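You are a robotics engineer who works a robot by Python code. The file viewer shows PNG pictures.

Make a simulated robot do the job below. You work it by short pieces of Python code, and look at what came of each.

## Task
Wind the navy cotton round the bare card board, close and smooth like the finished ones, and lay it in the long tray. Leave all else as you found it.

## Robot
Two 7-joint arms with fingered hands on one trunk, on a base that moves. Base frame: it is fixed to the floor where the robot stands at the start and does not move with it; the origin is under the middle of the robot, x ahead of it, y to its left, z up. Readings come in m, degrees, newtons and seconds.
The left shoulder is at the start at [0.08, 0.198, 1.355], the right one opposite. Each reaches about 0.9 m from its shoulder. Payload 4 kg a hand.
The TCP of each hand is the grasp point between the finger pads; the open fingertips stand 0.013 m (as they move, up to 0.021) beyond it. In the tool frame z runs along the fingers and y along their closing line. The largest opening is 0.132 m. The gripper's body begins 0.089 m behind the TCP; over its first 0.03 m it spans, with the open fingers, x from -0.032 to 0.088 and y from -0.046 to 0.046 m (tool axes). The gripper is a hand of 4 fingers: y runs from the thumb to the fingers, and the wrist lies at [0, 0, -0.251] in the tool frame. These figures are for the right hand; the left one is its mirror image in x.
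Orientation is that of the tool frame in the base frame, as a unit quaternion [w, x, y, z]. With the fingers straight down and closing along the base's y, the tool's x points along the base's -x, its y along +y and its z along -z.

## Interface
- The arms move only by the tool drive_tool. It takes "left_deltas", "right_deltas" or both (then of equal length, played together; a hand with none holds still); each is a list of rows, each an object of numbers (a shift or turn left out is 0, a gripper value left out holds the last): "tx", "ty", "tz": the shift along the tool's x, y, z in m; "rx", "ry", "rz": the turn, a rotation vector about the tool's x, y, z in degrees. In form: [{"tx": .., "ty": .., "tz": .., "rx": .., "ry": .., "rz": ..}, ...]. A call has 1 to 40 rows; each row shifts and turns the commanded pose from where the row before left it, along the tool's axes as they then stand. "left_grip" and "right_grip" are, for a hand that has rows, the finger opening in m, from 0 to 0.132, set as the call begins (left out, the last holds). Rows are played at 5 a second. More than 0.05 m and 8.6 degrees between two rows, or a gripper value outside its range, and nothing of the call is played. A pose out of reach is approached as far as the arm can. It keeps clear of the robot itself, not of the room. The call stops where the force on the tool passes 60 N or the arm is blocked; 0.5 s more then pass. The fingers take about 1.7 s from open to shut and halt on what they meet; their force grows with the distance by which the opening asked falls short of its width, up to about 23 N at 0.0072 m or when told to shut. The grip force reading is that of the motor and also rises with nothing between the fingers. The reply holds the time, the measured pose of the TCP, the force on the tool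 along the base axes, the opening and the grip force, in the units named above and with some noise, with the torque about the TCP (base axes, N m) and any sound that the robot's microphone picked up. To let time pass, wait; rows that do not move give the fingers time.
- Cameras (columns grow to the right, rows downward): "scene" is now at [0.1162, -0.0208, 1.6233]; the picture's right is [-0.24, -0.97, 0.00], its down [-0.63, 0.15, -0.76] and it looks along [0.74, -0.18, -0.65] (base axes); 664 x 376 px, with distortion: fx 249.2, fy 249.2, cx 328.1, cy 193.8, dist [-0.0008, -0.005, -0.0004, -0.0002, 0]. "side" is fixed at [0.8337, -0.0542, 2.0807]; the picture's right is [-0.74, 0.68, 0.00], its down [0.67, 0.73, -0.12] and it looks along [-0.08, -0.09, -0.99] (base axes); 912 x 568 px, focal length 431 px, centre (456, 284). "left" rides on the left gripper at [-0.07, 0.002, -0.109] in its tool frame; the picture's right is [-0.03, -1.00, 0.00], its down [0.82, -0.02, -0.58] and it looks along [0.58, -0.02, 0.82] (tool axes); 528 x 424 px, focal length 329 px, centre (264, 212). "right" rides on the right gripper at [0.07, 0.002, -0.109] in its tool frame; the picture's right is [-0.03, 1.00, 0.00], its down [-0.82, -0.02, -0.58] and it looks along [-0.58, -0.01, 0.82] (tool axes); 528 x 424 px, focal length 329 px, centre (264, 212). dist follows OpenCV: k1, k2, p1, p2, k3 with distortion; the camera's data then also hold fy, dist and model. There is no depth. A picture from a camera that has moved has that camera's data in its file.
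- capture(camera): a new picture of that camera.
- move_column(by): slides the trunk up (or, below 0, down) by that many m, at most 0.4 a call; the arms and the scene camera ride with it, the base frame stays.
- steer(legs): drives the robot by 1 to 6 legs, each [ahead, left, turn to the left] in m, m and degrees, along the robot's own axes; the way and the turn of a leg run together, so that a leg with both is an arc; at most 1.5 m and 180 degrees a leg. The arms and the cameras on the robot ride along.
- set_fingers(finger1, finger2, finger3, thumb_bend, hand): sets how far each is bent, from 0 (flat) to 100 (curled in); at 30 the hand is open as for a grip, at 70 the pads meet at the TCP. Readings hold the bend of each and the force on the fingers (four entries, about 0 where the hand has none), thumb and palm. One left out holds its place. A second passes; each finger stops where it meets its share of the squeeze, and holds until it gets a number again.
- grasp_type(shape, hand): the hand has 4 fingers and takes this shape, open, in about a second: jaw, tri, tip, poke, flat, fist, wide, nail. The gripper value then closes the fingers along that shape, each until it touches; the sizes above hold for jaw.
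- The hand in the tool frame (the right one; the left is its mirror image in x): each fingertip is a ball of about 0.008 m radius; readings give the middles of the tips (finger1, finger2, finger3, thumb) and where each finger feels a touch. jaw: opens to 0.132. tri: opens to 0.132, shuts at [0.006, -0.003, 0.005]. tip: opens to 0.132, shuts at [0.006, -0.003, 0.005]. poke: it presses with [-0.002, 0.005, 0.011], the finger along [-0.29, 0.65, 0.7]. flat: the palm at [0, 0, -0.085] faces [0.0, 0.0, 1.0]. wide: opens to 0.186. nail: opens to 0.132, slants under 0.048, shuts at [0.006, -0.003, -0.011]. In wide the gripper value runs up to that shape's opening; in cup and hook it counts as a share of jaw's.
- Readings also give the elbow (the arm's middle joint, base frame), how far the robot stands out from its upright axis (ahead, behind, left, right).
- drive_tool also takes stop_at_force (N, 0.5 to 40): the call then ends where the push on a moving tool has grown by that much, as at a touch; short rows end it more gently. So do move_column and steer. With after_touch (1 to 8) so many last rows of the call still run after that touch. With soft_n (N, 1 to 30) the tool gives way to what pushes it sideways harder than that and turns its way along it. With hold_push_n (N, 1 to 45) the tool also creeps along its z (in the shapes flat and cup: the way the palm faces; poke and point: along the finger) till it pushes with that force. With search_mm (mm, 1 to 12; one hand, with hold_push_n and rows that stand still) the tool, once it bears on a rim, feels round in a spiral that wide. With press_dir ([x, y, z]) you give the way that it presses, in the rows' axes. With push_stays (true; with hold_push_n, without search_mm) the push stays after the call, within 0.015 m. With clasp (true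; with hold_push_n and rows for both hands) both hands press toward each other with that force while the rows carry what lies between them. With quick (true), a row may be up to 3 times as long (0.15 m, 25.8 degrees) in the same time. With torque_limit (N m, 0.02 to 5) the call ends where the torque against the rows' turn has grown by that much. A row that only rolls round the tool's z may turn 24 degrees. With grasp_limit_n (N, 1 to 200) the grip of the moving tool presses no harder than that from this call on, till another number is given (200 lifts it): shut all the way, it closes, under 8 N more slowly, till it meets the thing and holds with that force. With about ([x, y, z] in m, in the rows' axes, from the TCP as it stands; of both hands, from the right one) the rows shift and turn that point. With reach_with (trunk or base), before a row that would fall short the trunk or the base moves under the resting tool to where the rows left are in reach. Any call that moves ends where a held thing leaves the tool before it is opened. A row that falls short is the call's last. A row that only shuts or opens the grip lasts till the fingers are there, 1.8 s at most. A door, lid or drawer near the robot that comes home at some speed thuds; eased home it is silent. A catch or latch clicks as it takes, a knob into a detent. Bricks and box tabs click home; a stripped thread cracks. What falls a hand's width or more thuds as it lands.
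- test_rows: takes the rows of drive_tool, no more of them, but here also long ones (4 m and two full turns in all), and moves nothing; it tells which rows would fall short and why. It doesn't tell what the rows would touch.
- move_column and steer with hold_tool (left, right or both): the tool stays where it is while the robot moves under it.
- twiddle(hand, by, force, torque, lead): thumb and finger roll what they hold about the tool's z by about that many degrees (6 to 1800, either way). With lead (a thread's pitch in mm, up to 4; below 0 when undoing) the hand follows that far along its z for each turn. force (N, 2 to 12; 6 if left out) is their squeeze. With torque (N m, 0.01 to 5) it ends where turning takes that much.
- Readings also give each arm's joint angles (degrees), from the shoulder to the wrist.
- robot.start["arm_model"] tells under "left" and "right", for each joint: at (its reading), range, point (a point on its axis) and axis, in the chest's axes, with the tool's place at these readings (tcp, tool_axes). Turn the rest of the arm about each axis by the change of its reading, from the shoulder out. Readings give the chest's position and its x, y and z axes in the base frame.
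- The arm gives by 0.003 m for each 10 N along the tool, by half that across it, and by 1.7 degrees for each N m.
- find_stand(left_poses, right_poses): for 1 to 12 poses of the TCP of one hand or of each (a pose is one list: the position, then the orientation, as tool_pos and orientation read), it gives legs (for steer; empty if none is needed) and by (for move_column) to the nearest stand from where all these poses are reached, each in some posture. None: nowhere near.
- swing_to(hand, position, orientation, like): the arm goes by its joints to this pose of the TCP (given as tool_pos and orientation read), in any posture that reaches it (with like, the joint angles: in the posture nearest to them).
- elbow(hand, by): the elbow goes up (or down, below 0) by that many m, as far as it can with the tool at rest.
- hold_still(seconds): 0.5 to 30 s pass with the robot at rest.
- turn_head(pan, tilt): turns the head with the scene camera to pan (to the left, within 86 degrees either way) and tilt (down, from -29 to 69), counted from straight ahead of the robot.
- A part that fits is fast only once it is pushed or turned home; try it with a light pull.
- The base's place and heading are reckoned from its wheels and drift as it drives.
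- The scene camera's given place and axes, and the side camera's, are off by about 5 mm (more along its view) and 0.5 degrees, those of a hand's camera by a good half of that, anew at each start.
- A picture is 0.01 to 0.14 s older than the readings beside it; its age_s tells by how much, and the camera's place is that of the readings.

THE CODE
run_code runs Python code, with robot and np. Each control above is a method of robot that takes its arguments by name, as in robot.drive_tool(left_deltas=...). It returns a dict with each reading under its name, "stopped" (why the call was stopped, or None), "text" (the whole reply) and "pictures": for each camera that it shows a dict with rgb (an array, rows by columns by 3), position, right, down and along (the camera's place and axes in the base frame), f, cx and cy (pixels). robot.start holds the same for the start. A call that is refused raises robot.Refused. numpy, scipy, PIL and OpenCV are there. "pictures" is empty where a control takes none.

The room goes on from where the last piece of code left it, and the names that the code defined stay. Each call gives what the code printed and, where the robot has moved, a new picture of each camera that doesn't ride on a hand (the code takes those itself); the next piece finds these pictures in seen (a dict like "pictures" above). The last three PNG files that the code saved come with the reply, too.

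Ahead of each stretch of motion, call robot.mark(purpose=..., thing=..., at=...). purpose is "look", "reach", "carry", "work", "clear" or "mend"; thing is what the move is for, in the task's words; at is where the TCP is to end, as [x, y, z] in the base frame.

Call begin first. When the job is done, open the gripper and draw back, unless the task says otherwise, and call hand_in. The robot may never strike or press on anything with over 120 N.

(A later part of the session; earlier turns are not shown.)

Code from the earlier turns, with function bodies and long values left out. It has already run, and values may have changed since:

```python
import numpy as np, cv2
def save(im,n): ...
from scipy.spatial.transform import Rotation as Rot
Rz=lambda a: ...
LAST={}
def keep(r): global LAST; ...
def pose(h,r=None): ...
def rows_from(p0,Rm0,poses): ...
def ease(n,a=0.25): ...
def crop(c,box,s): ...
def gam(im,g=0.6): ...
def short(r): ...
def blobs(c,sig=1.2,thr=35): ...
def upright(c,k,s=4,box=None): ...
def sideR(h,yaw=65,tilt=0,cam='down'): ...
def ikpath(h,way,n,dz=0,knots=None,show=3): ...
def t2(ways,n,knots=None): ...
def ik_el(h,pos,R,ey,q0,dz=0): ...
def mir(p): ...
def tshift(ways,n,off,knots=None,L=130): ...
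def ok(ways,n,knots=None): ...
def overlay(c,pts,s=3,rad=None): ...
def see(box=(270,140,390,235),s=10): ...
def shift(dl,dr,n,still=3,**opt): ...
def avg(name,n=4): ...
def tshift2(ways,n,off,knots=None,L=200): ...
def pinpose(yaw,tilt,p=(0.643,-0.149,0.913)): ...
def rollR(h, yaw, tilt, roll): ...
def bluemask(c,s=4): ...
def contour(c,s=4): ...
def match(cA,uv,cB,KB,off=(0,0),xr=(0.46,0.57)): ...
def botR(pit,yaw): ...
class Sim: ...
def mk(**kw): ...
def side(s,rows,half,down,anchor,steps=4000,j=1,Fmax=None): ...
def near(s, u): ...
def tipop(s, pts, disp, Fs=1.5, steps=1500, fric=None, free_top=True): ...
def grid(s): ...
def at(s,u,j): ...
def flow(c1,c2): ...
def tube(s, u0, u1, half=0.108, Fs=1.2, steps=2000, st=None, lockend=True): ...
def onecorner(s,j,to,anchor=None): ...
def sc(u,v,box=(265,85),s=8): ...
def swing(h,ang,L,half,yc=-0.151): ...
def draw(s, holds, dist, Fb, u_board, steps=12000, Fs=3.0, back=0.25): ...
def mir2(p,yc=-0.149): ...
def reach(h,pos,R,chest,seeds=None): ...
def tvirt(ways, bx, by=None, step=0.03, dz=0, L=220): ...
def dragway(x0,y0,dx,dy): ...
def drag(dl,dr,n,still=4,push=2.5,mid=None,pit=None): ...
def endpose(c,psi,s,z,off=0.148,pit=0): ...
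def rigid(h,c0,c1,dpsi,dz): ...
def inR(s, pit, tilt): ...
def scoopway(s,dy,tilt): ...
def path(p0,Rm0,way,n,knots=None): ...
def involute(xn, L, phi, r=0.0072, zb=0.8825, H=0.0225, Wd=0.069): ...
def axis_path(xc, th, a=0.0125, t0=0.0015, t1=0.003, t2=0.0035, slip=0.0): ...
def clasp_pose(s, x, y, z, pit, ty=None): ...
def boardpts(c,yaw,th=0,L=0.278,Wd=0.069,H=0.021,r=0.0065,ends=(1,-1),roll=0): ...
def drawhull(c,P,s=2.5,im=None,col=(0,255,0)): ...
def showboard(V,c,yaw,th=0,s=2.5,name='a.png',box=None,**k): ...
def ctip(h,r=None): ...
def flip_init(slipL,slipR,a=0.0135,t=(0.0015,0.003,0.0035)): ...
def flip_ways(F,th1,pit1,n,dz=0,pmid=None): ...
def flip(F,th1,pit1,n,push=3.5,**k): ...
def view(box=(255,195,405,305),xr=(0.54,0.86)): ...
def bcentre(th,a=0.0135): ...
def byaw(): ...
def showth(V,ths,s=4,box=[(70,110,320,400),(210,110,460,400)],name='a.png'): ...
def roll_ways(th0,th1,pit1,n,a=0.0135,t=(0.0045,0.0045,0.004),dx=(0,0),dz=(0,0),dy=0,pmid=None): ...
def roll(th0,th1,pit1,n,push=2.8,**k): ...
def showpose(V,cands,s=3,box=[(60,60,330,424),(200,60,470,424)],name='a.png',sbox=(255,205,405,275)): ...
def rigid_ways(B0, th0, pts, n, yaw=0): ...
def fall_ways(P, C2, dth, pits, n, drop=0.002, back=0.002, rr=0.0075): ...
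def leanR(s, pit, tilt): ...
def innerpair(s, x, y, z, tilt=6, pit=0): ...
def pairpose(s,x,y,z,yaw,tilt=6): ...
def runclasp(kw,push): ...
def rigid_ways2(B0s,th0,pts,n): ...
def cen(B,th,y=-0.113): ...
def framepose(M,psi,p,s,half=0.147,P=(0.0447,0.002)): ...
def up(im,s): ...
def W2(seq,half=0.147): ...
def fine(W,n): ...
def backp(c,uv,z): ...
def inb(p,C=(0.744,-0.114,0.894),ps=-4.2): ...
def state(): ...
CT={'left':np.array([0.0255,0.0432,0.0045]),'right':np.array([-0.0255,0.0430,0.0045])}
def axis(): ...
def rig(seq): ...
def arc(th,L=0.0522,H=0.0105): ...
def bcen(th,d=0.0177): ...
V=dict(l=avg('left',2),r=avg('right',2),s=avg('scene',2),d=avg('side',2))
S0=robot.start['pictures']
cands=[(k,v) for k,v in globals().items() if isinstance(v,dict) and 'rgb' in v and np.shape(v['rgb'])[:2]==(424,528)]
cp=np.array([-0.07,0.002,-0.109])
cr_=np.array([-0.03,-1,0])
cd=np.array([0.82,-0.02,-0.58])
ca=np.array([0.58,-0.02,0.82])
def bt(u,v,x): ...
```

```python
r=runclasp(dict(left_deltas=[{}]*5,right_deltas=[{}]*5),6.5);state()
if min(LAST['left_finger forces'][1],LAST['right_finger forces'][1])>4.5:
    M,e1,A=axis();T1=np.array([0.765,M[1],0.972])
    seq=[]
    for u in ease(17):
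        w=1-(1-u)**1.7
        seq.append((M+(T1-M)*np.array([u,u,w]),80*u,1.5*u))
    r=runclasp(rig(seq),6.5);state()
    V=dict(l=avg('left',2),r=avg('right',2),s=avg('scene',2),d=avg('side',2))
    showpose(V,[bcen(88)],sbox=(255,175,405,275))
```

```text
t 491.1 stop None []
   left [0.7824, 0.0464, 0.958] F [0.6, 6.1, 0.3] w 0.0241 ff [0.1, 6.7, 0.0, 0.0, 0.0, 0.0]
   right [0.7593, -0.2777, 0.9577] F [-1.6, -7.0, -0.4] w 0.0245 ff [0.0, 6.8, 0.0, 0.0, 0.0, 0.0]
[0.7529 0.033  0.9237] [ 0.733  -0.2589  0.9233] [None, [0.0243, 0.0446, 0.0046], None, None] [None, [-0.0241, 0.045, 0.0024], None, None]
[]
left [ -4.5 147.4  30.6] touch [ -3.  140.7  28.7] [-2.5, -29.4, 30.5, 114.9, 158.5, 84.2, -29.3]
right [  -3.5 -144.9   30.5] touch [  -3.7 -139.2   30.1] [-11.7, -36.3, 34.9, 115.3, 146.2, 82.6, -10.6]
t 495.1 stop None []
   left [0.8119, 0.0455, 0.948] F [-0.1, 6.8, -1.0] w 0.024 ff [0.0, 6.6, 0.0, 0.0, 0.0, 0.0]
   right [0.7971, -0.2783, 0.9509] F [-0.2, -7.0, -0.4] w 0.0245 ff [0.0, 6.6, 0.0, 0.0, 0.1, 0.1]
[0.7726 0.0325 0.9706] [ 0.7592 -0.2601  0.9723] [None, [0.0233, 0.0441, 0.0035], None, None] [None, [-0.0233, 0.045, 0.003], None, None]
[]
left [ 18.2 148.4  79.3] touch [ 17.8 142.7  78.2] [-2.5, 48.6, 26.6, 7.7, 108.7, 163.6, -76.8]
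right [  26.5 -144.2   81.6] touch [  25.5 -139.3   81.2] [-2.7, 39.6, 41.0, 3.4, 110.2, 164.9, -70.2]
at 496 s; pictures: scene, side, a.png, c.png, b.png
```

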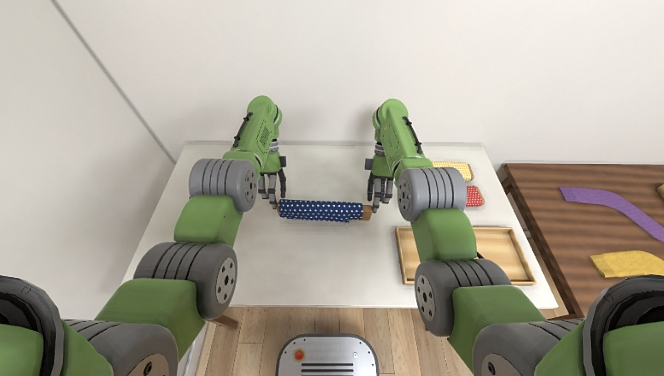

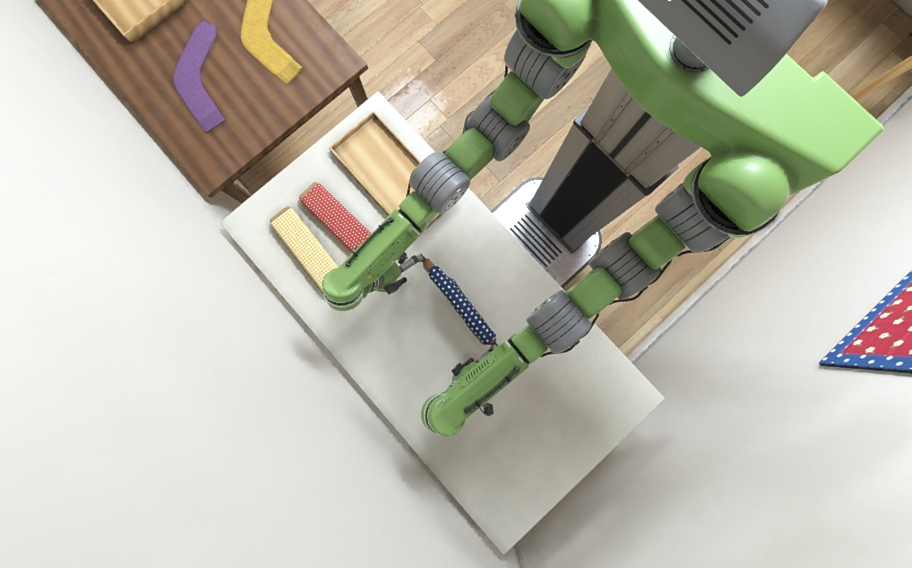

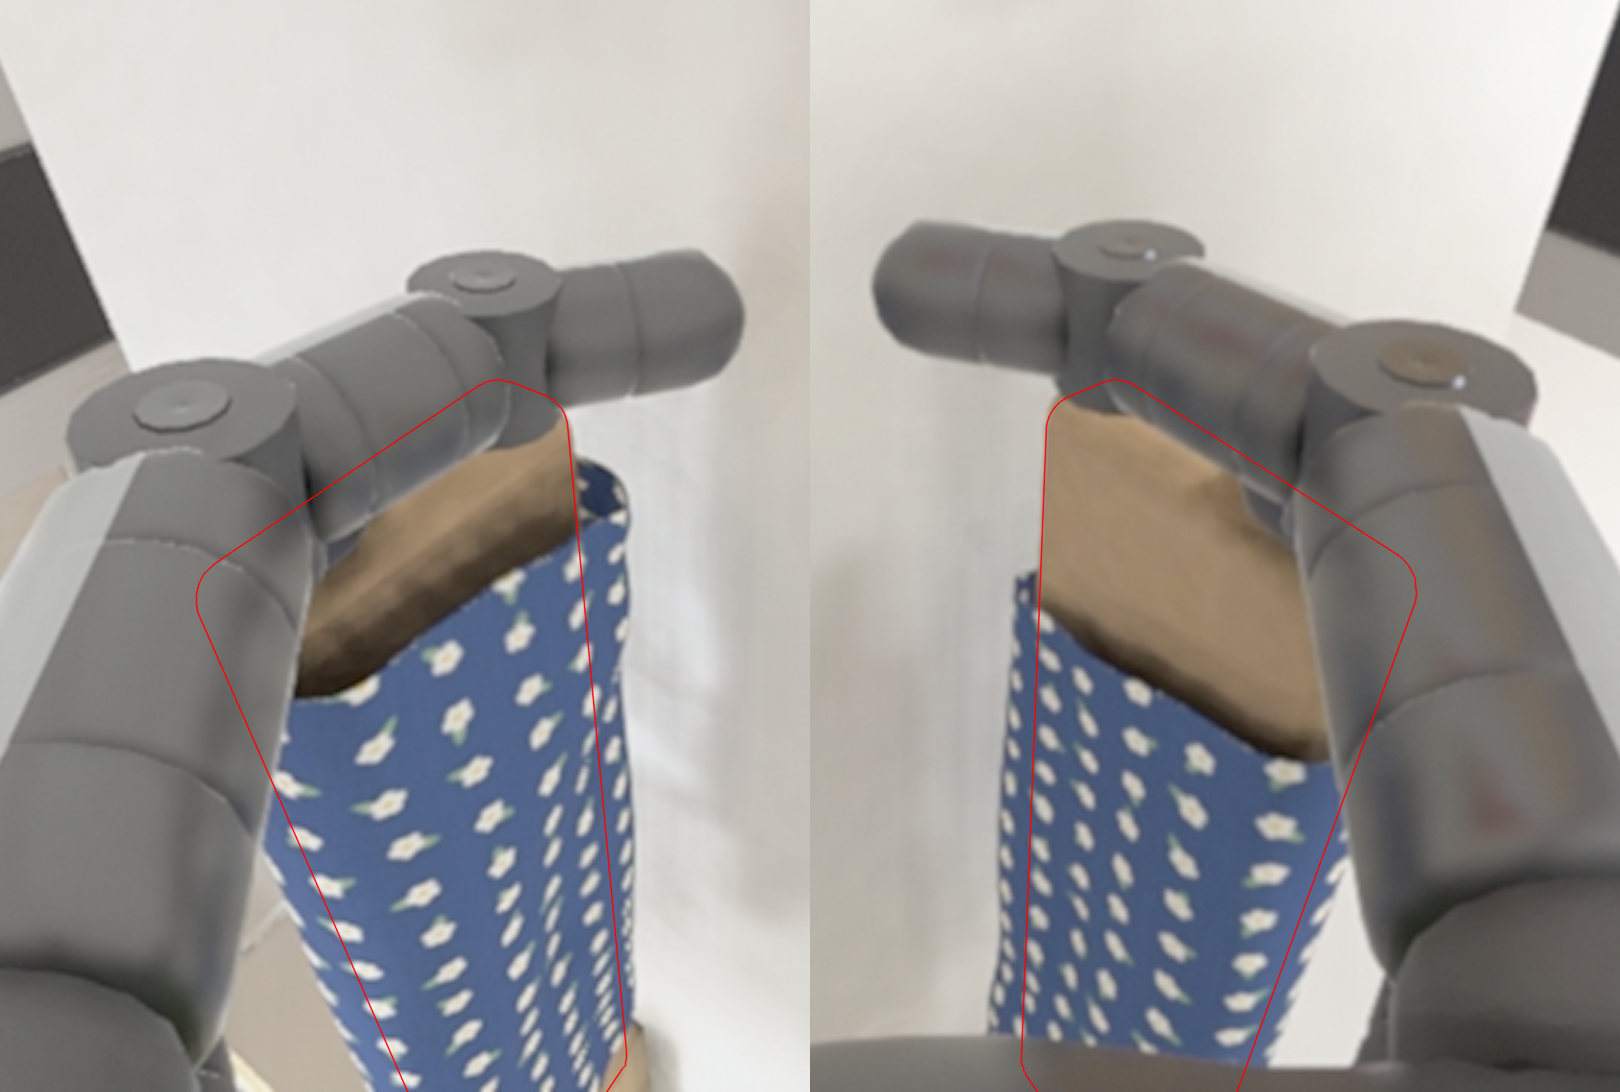

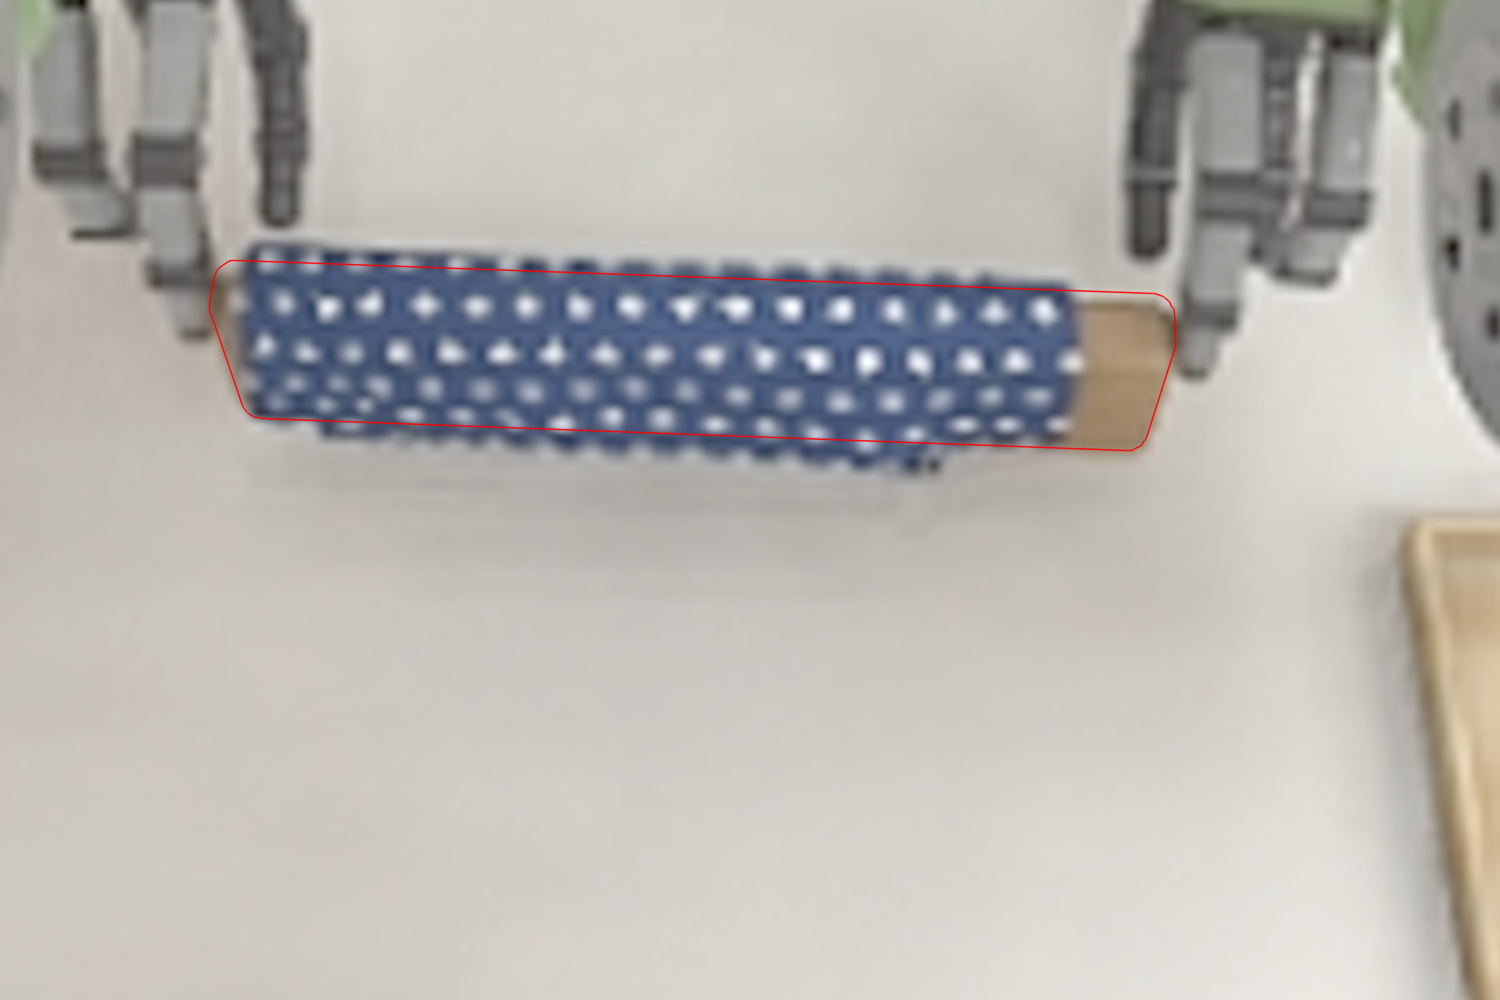

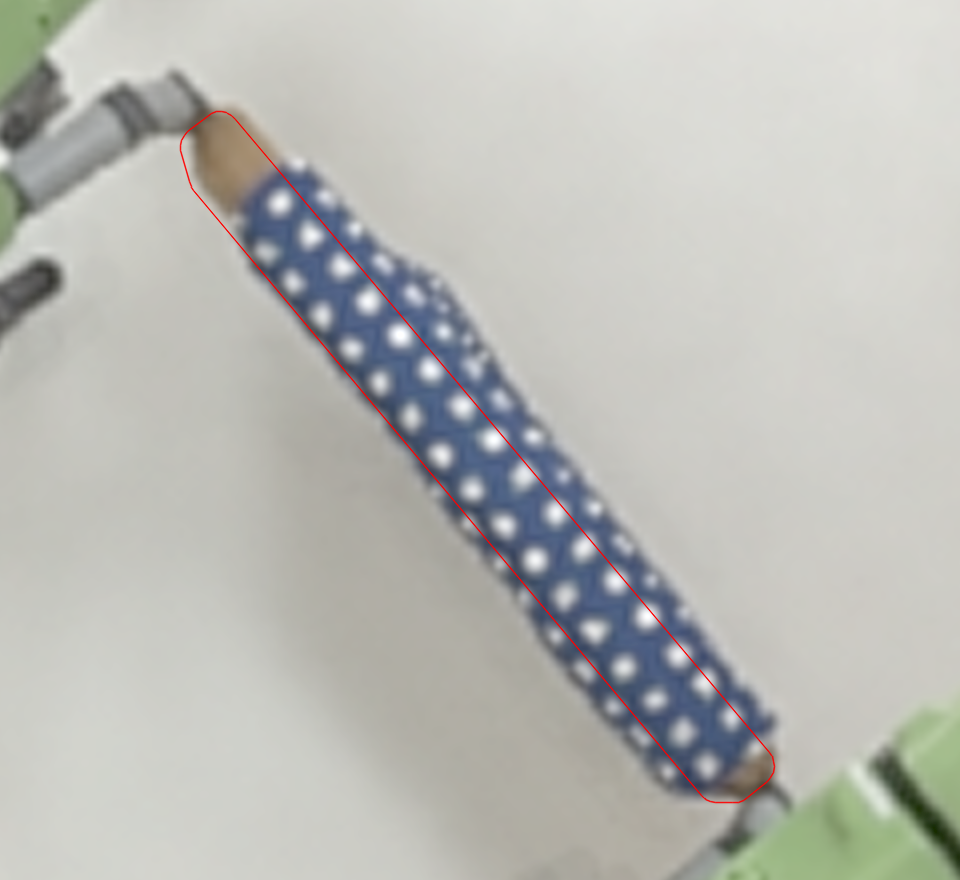

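```python
M,e1,A=axis()
for h in CT: print(h,(pose(h)[1][:,1]@e1*31).round(2),(pose(h)[1][:,2]@e1).round(3))
kw={}
for h,s in (('left',1),('right',-1)):
    p0,R0=pose(h);Q=Rot.from_rotvec(e1*np.radians(-0.6)).as_matrix();c=abs(R0[:,1]@e1*0.031)
    ps=[(M+Q@(p0-M)-s*e1*c*u,Q@R0) for u in (0.45,0.75,1.0)]
    kw[h+'_deltas']=rows_from(p0,R0,ps)+[{}]*10
kw.update(left_grip=0.132,right_grip=0.132)
t=robot.test_rows(left_deltas=kw['left_deltas'],right_deltas=kw['right_deltas'])['text'];print([l[:200] for l in t.split('\n') if 'fingertips' not in l])
if 'every row is in reach' in t:
    r=keep(robot.drive_tool(**kw,clasp=True,hold_push_n=8));short(r);print(r['left_bend'],r['right_bend'],r.get('left_touch'),r.get('right_touch'));state()
    CT={'left':np.array([0.024,0.074,0.003]),'right':np.array([-0.024,0.074,0.003])}
    V=dict(l=avg('left',2),r=avg('right',2),s=avg('scene',2),d=avg('side',2))
    showpose(V,[bcen(122)],box=[(0,60,270,424),(258,60,528,424)],sbox=(255,175,405,275))
```

```text
left 2.08 -0.033
right -1.18 0.036
['every row is in reach']
t 498.8 stop None []
   left [0.8121, 0.0419, 0.95] F [0.2, 8.0, -0.7] w 0.1321 ff [0.0, 8.0, 0.0, 0.0, 0.1, 0.0]
   right [0.7976, -0.2769, 0.951] F [0.0, -7.8, -0.4] w 0.132 ff [0.0, 8.0, 0.0, 0.0, 0.1, 0.1]
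[30.0, 30.0, 29.0, 30.0] [30.0, 29.0, 30.0, 30.0] [None, [0.0247, 0.0717, -0.0002], None, None] [None, [-0.0236, 0.0737, 0.0002], None, None]
[]
left [ 18.3 145.1  81. ] touch [ -2.7 139.7  98.6] [-2.9, 47.1, 29.0, 7.3, 108.5, 163.7, -76.9]
right [  26.5 -143.2   81.4] touch [   3.4 -140.    99.4] [-2.8, 38.5, 42.0, 4.0, 110.6, 164.7, -70.4]
at 499 s; pictures: scene, side, a.png, c.png, b.png
```

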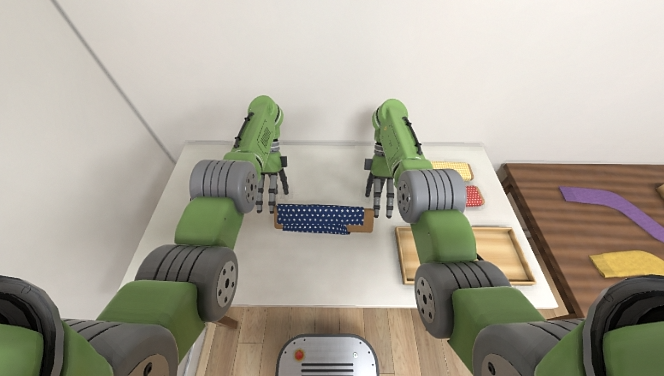

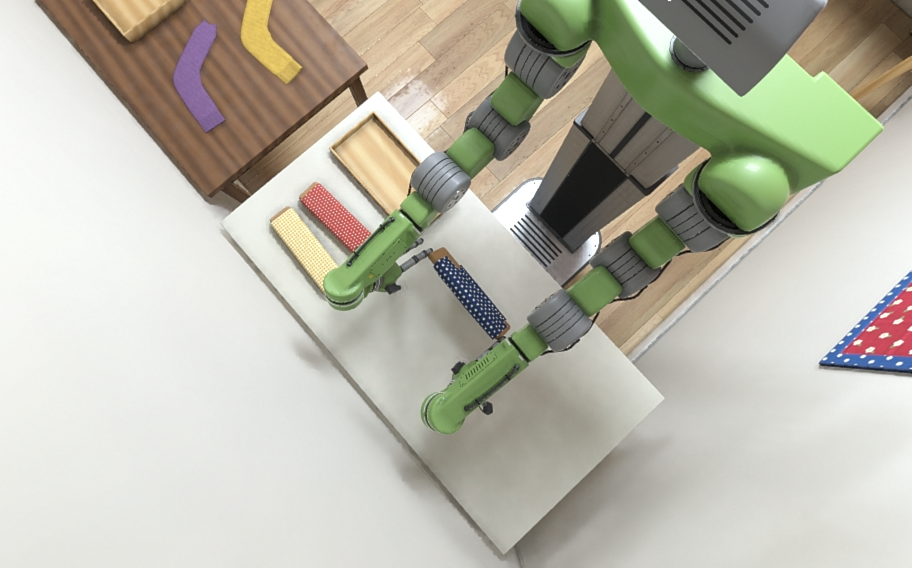

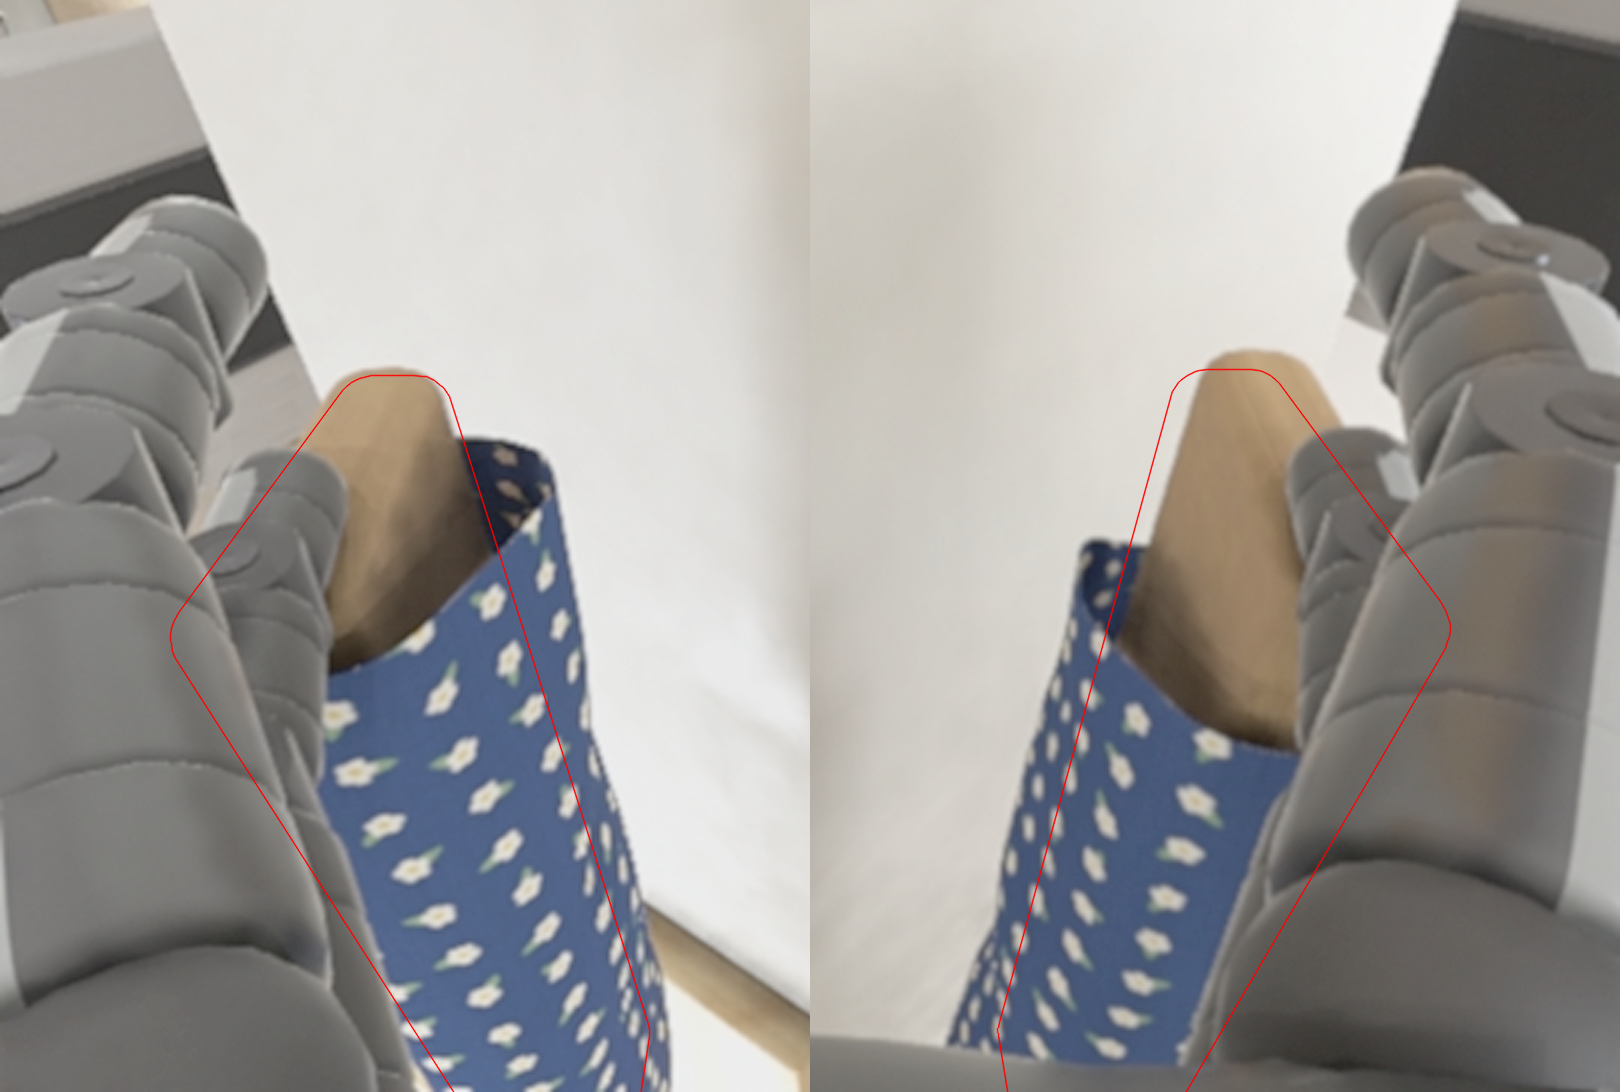

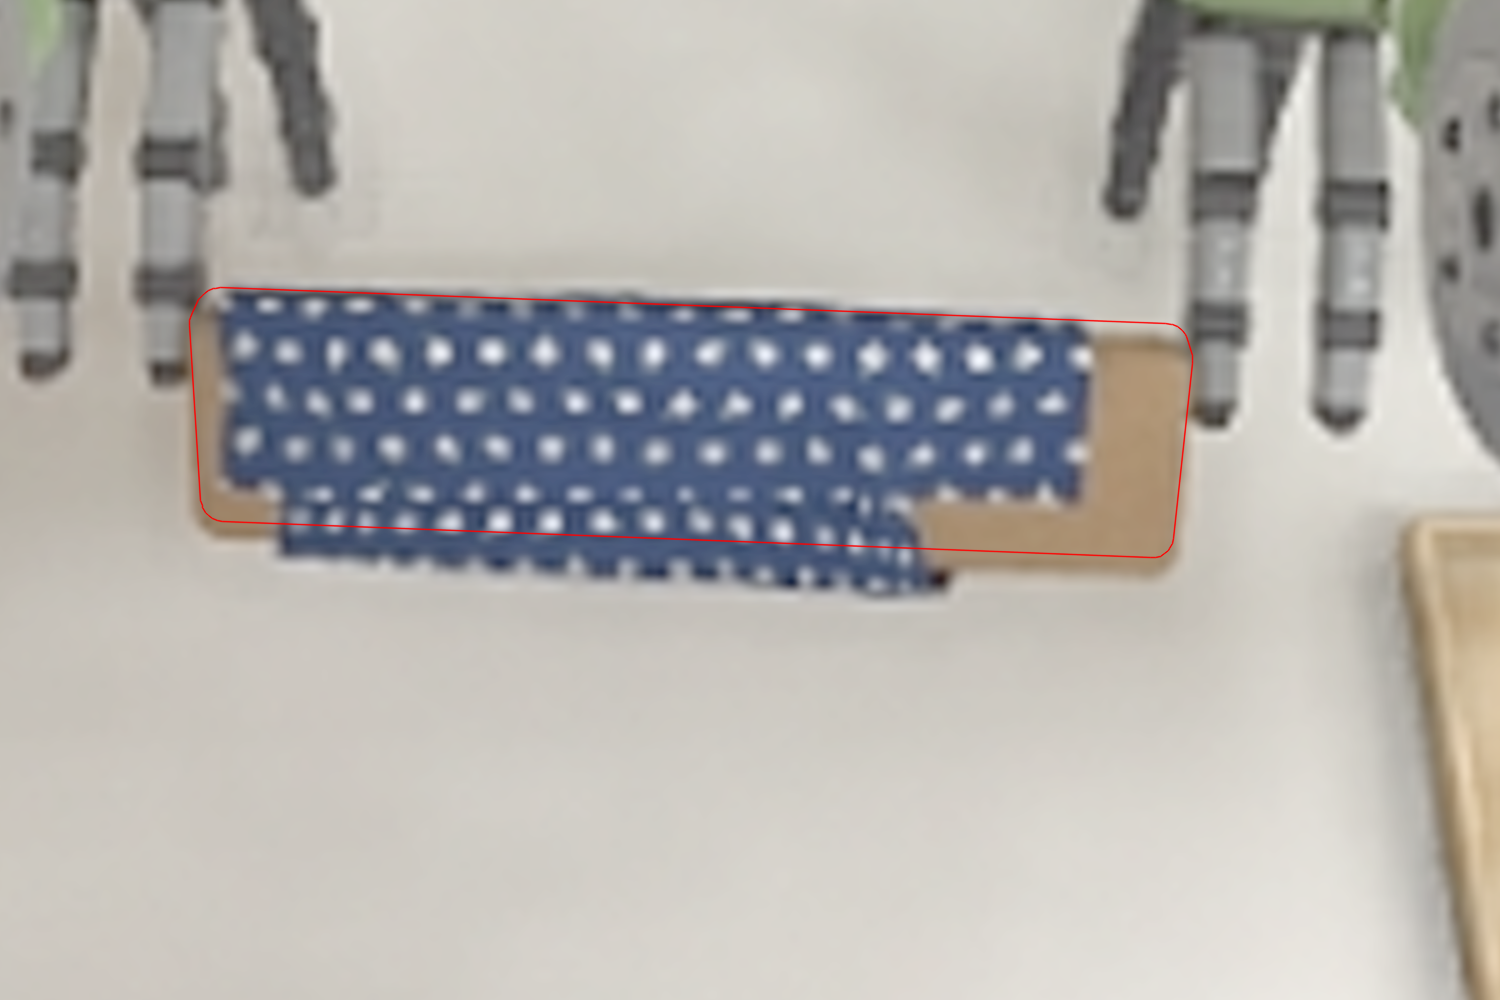

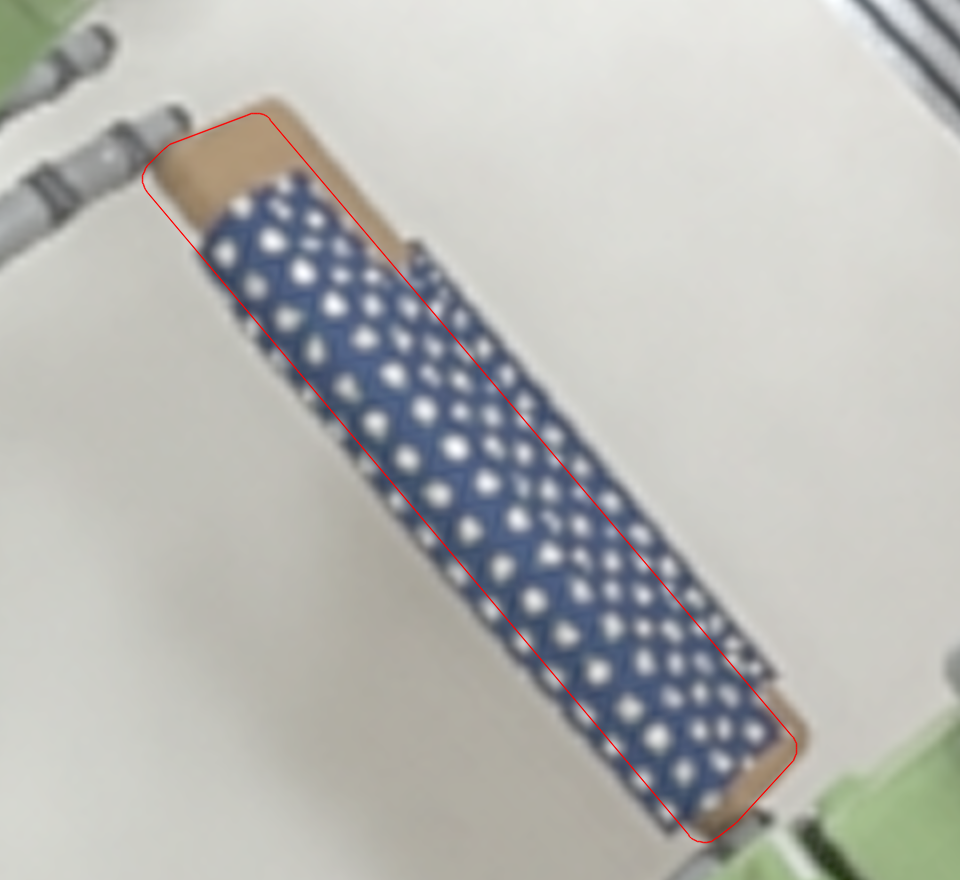

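```python
V=dict(l=avg('left',10),r=avg('right',10))
save(np.hstack([gam(crop(V['l'],(95,170,215,330),7),0.45),gam(crop(V['r'],(320,170,440,330),7),0.45)]),'a.png')
save(np.hstack([gam(crop(V['l'],(80,170,260,424),4.5),0.7),gam(crop(V['r'],(280,170,460,424),4.5),0.7)]),'b.png')
V40=V
```

```text
at 499 s; pictures: a.png, b.png
```

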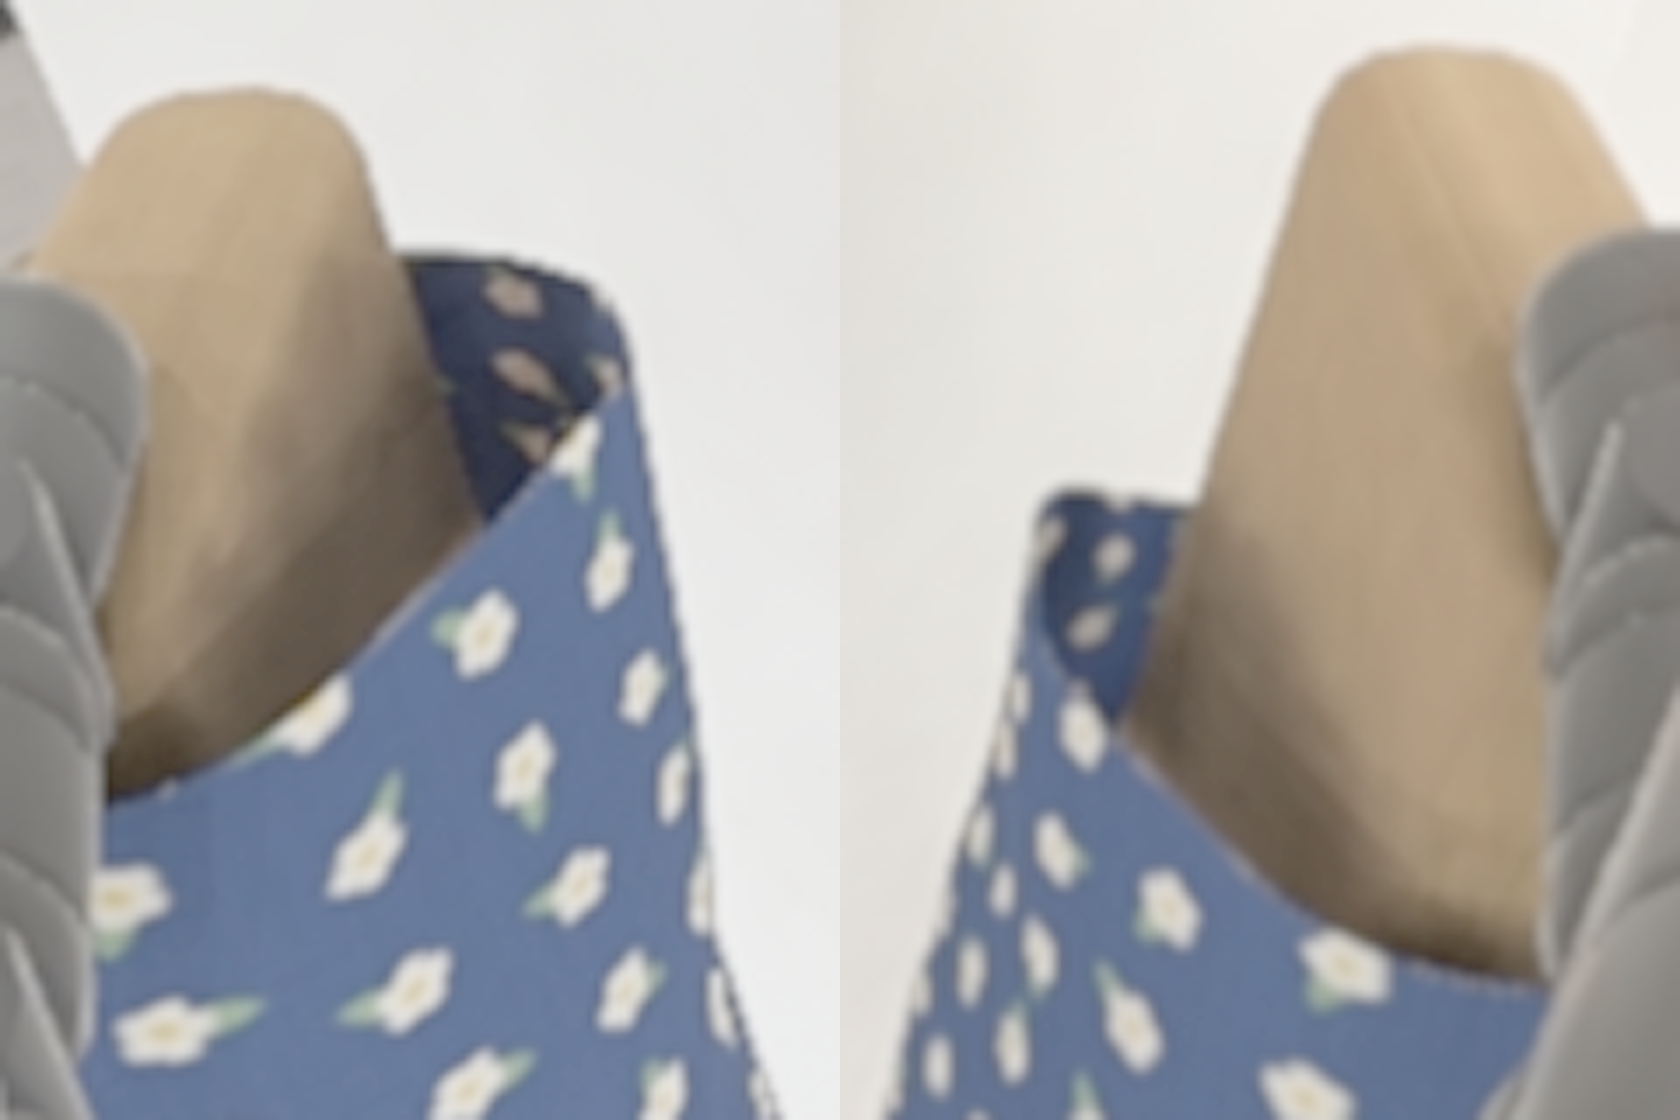

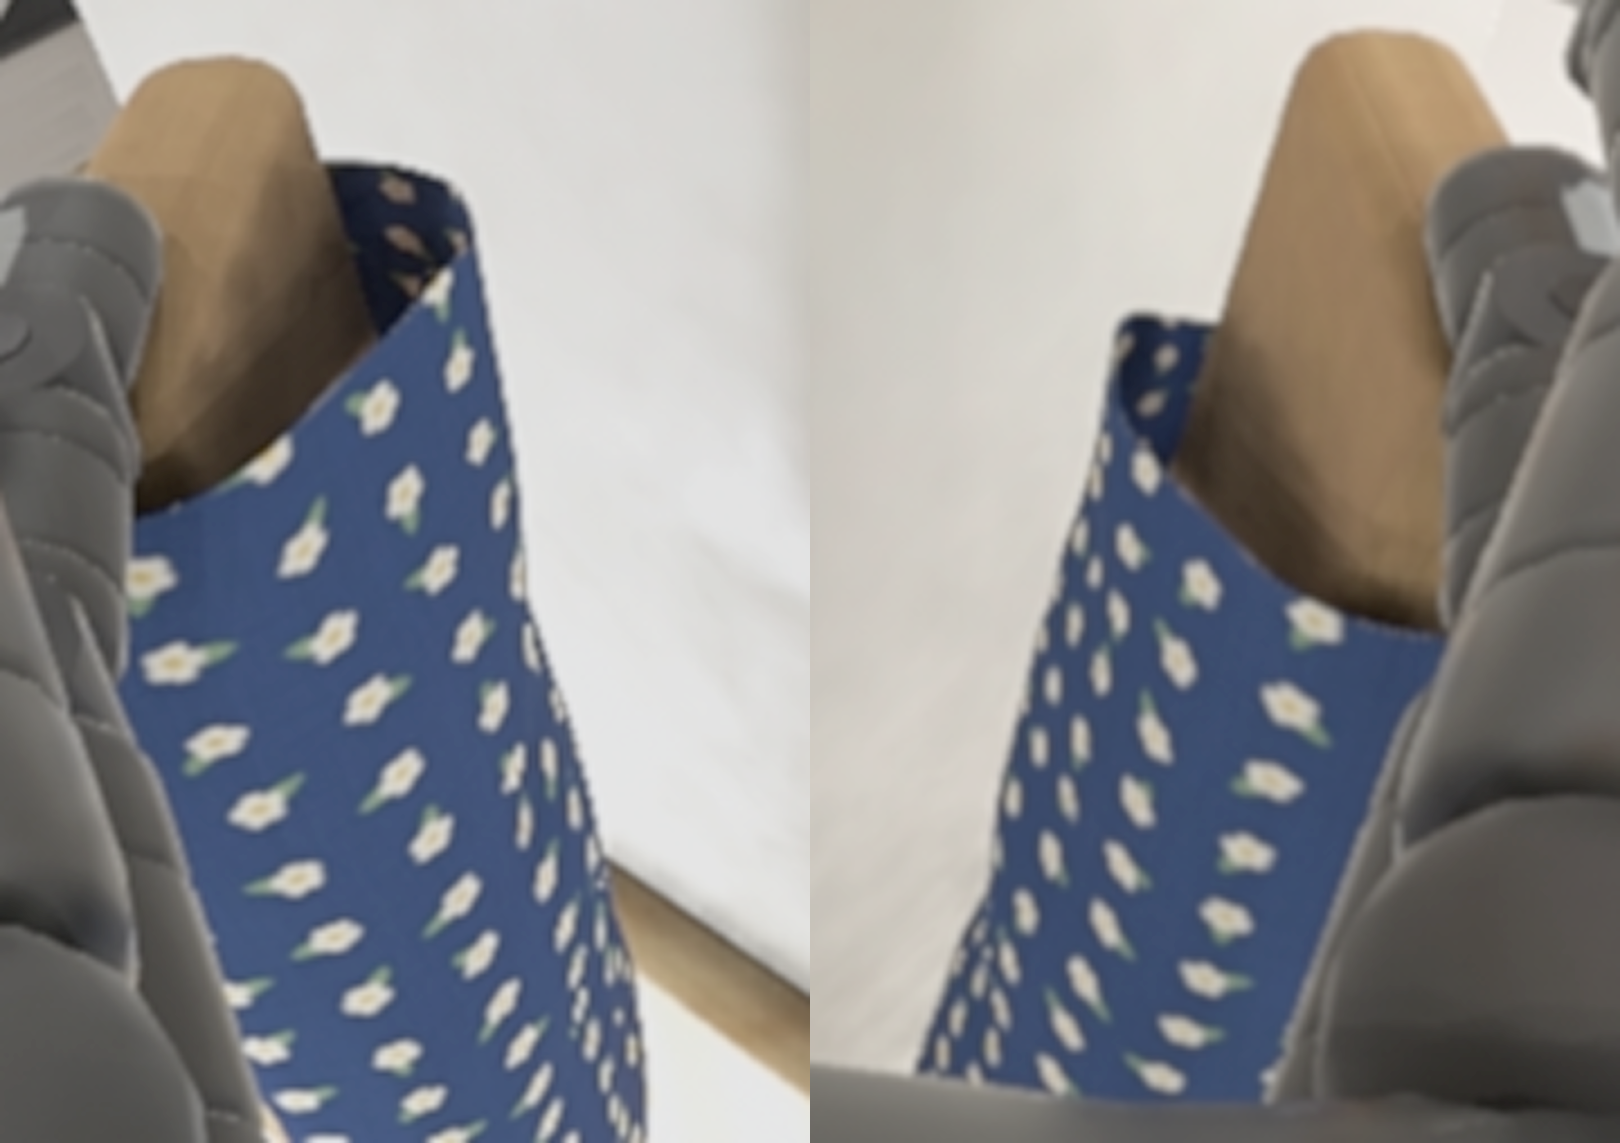

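```python
CT={'left':np.array([0.024,0.0445,0.0035]),'right':np.array([-0.024,0.0445,0.0035])}
M,e1,A=axis();yaw=np.degrees(np.arctan2(-e1[0],e1[1]))
pit=np.mean([np.degrees(np.arctan2(-pose(h)[1][0,2],-pose(h)[1][2,2])) for h in CT]);print(M,e1,yaw,pit)
T2=np.array([0.812,-0.122,0.992]);n=20;kw={}
for h,s in (('left',1),('right',-1)):
    p0,R0=pose(h);c=abs(R0[:,1]@e1*0.031);ps=[]
    for i,u in enumerate(ease(n)):
        Q=Rz((-0.7-yaw)*u)@Rot.from_rotvec(e1*np.radians((-43-pit)*u)).as_matrix()
        g=min(1,i/4);Mi=M+(T2-M)*np.array([u**2,u,u**1.5])
        ps.append((Mi+Q@(p0-M+s*e1*c*g),Q@R0))
    kw[h+'_deltas']=rows_from(p0,R0,ps)
t=robot.test_rows(**kw)['text'];print([l[:200] for l in t.split('\n') if 'fingertips' not in l])
if 'every row is in reach' in t:
    r=keep(robot.drive_tool(**kw,left_grip=0.07,right_grip=0.07,clasp=True,hold_push_n=7));short(r);print(r['left_bend'],r['right_bend'],r.get('left_touch'),r.get('right_touch'));state()
    V=dict(l=avg('left',3),r=avg('right',3),s=avg('scene',3),d=avg('side',3))
    showpose(V,[bcen(10),bcen(20)],sbox=(255,160,405,260))
```

```text
[ 0.7656 -0.115   0.9742] [ 0.0442  0.999  -0.001 ] -2.532831174782555 34.491751573509966
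['every row is in reach']
t 503.4 stop None []
   left [0.8455, 0.0389, 1.0251] F [-0.6, 7.2, -0.9] w 0.0697 ff [0.0, 7.5, 0.0, 0.0, 0.0, 0.0]
   right [0.8408, -0.2836, 1.0261] F [-0.2, -7.2, -0.1] w 0.0697 ff [0.0, 7.6, 0.1, 0.0, 0.0, 0.1]
[49.0, 49.0, 49.0, 49.0] [49.0, 49.0, 49.0, 49.0] [None, [0.0243, 0.0444, 0.0011], None, None] [None, [-0.0238, 0.0447, 0.0014], None, None]
[]
left [ 58.6 143.6  98.5] touch [ 58.2 137.   99.1] [-5.7, -15.5, 38.7, 105.6, 144.7, 103.8, -32.9]
right [  75.9 -148.    99.7] touch [  74.9 -142.7  100. ] [-6.5, -20.1, 45.3, 102.1, 144.1, 101.9, -29.1]
at 503 s; pictures: scene, side, a.png, c.png, b.png
```

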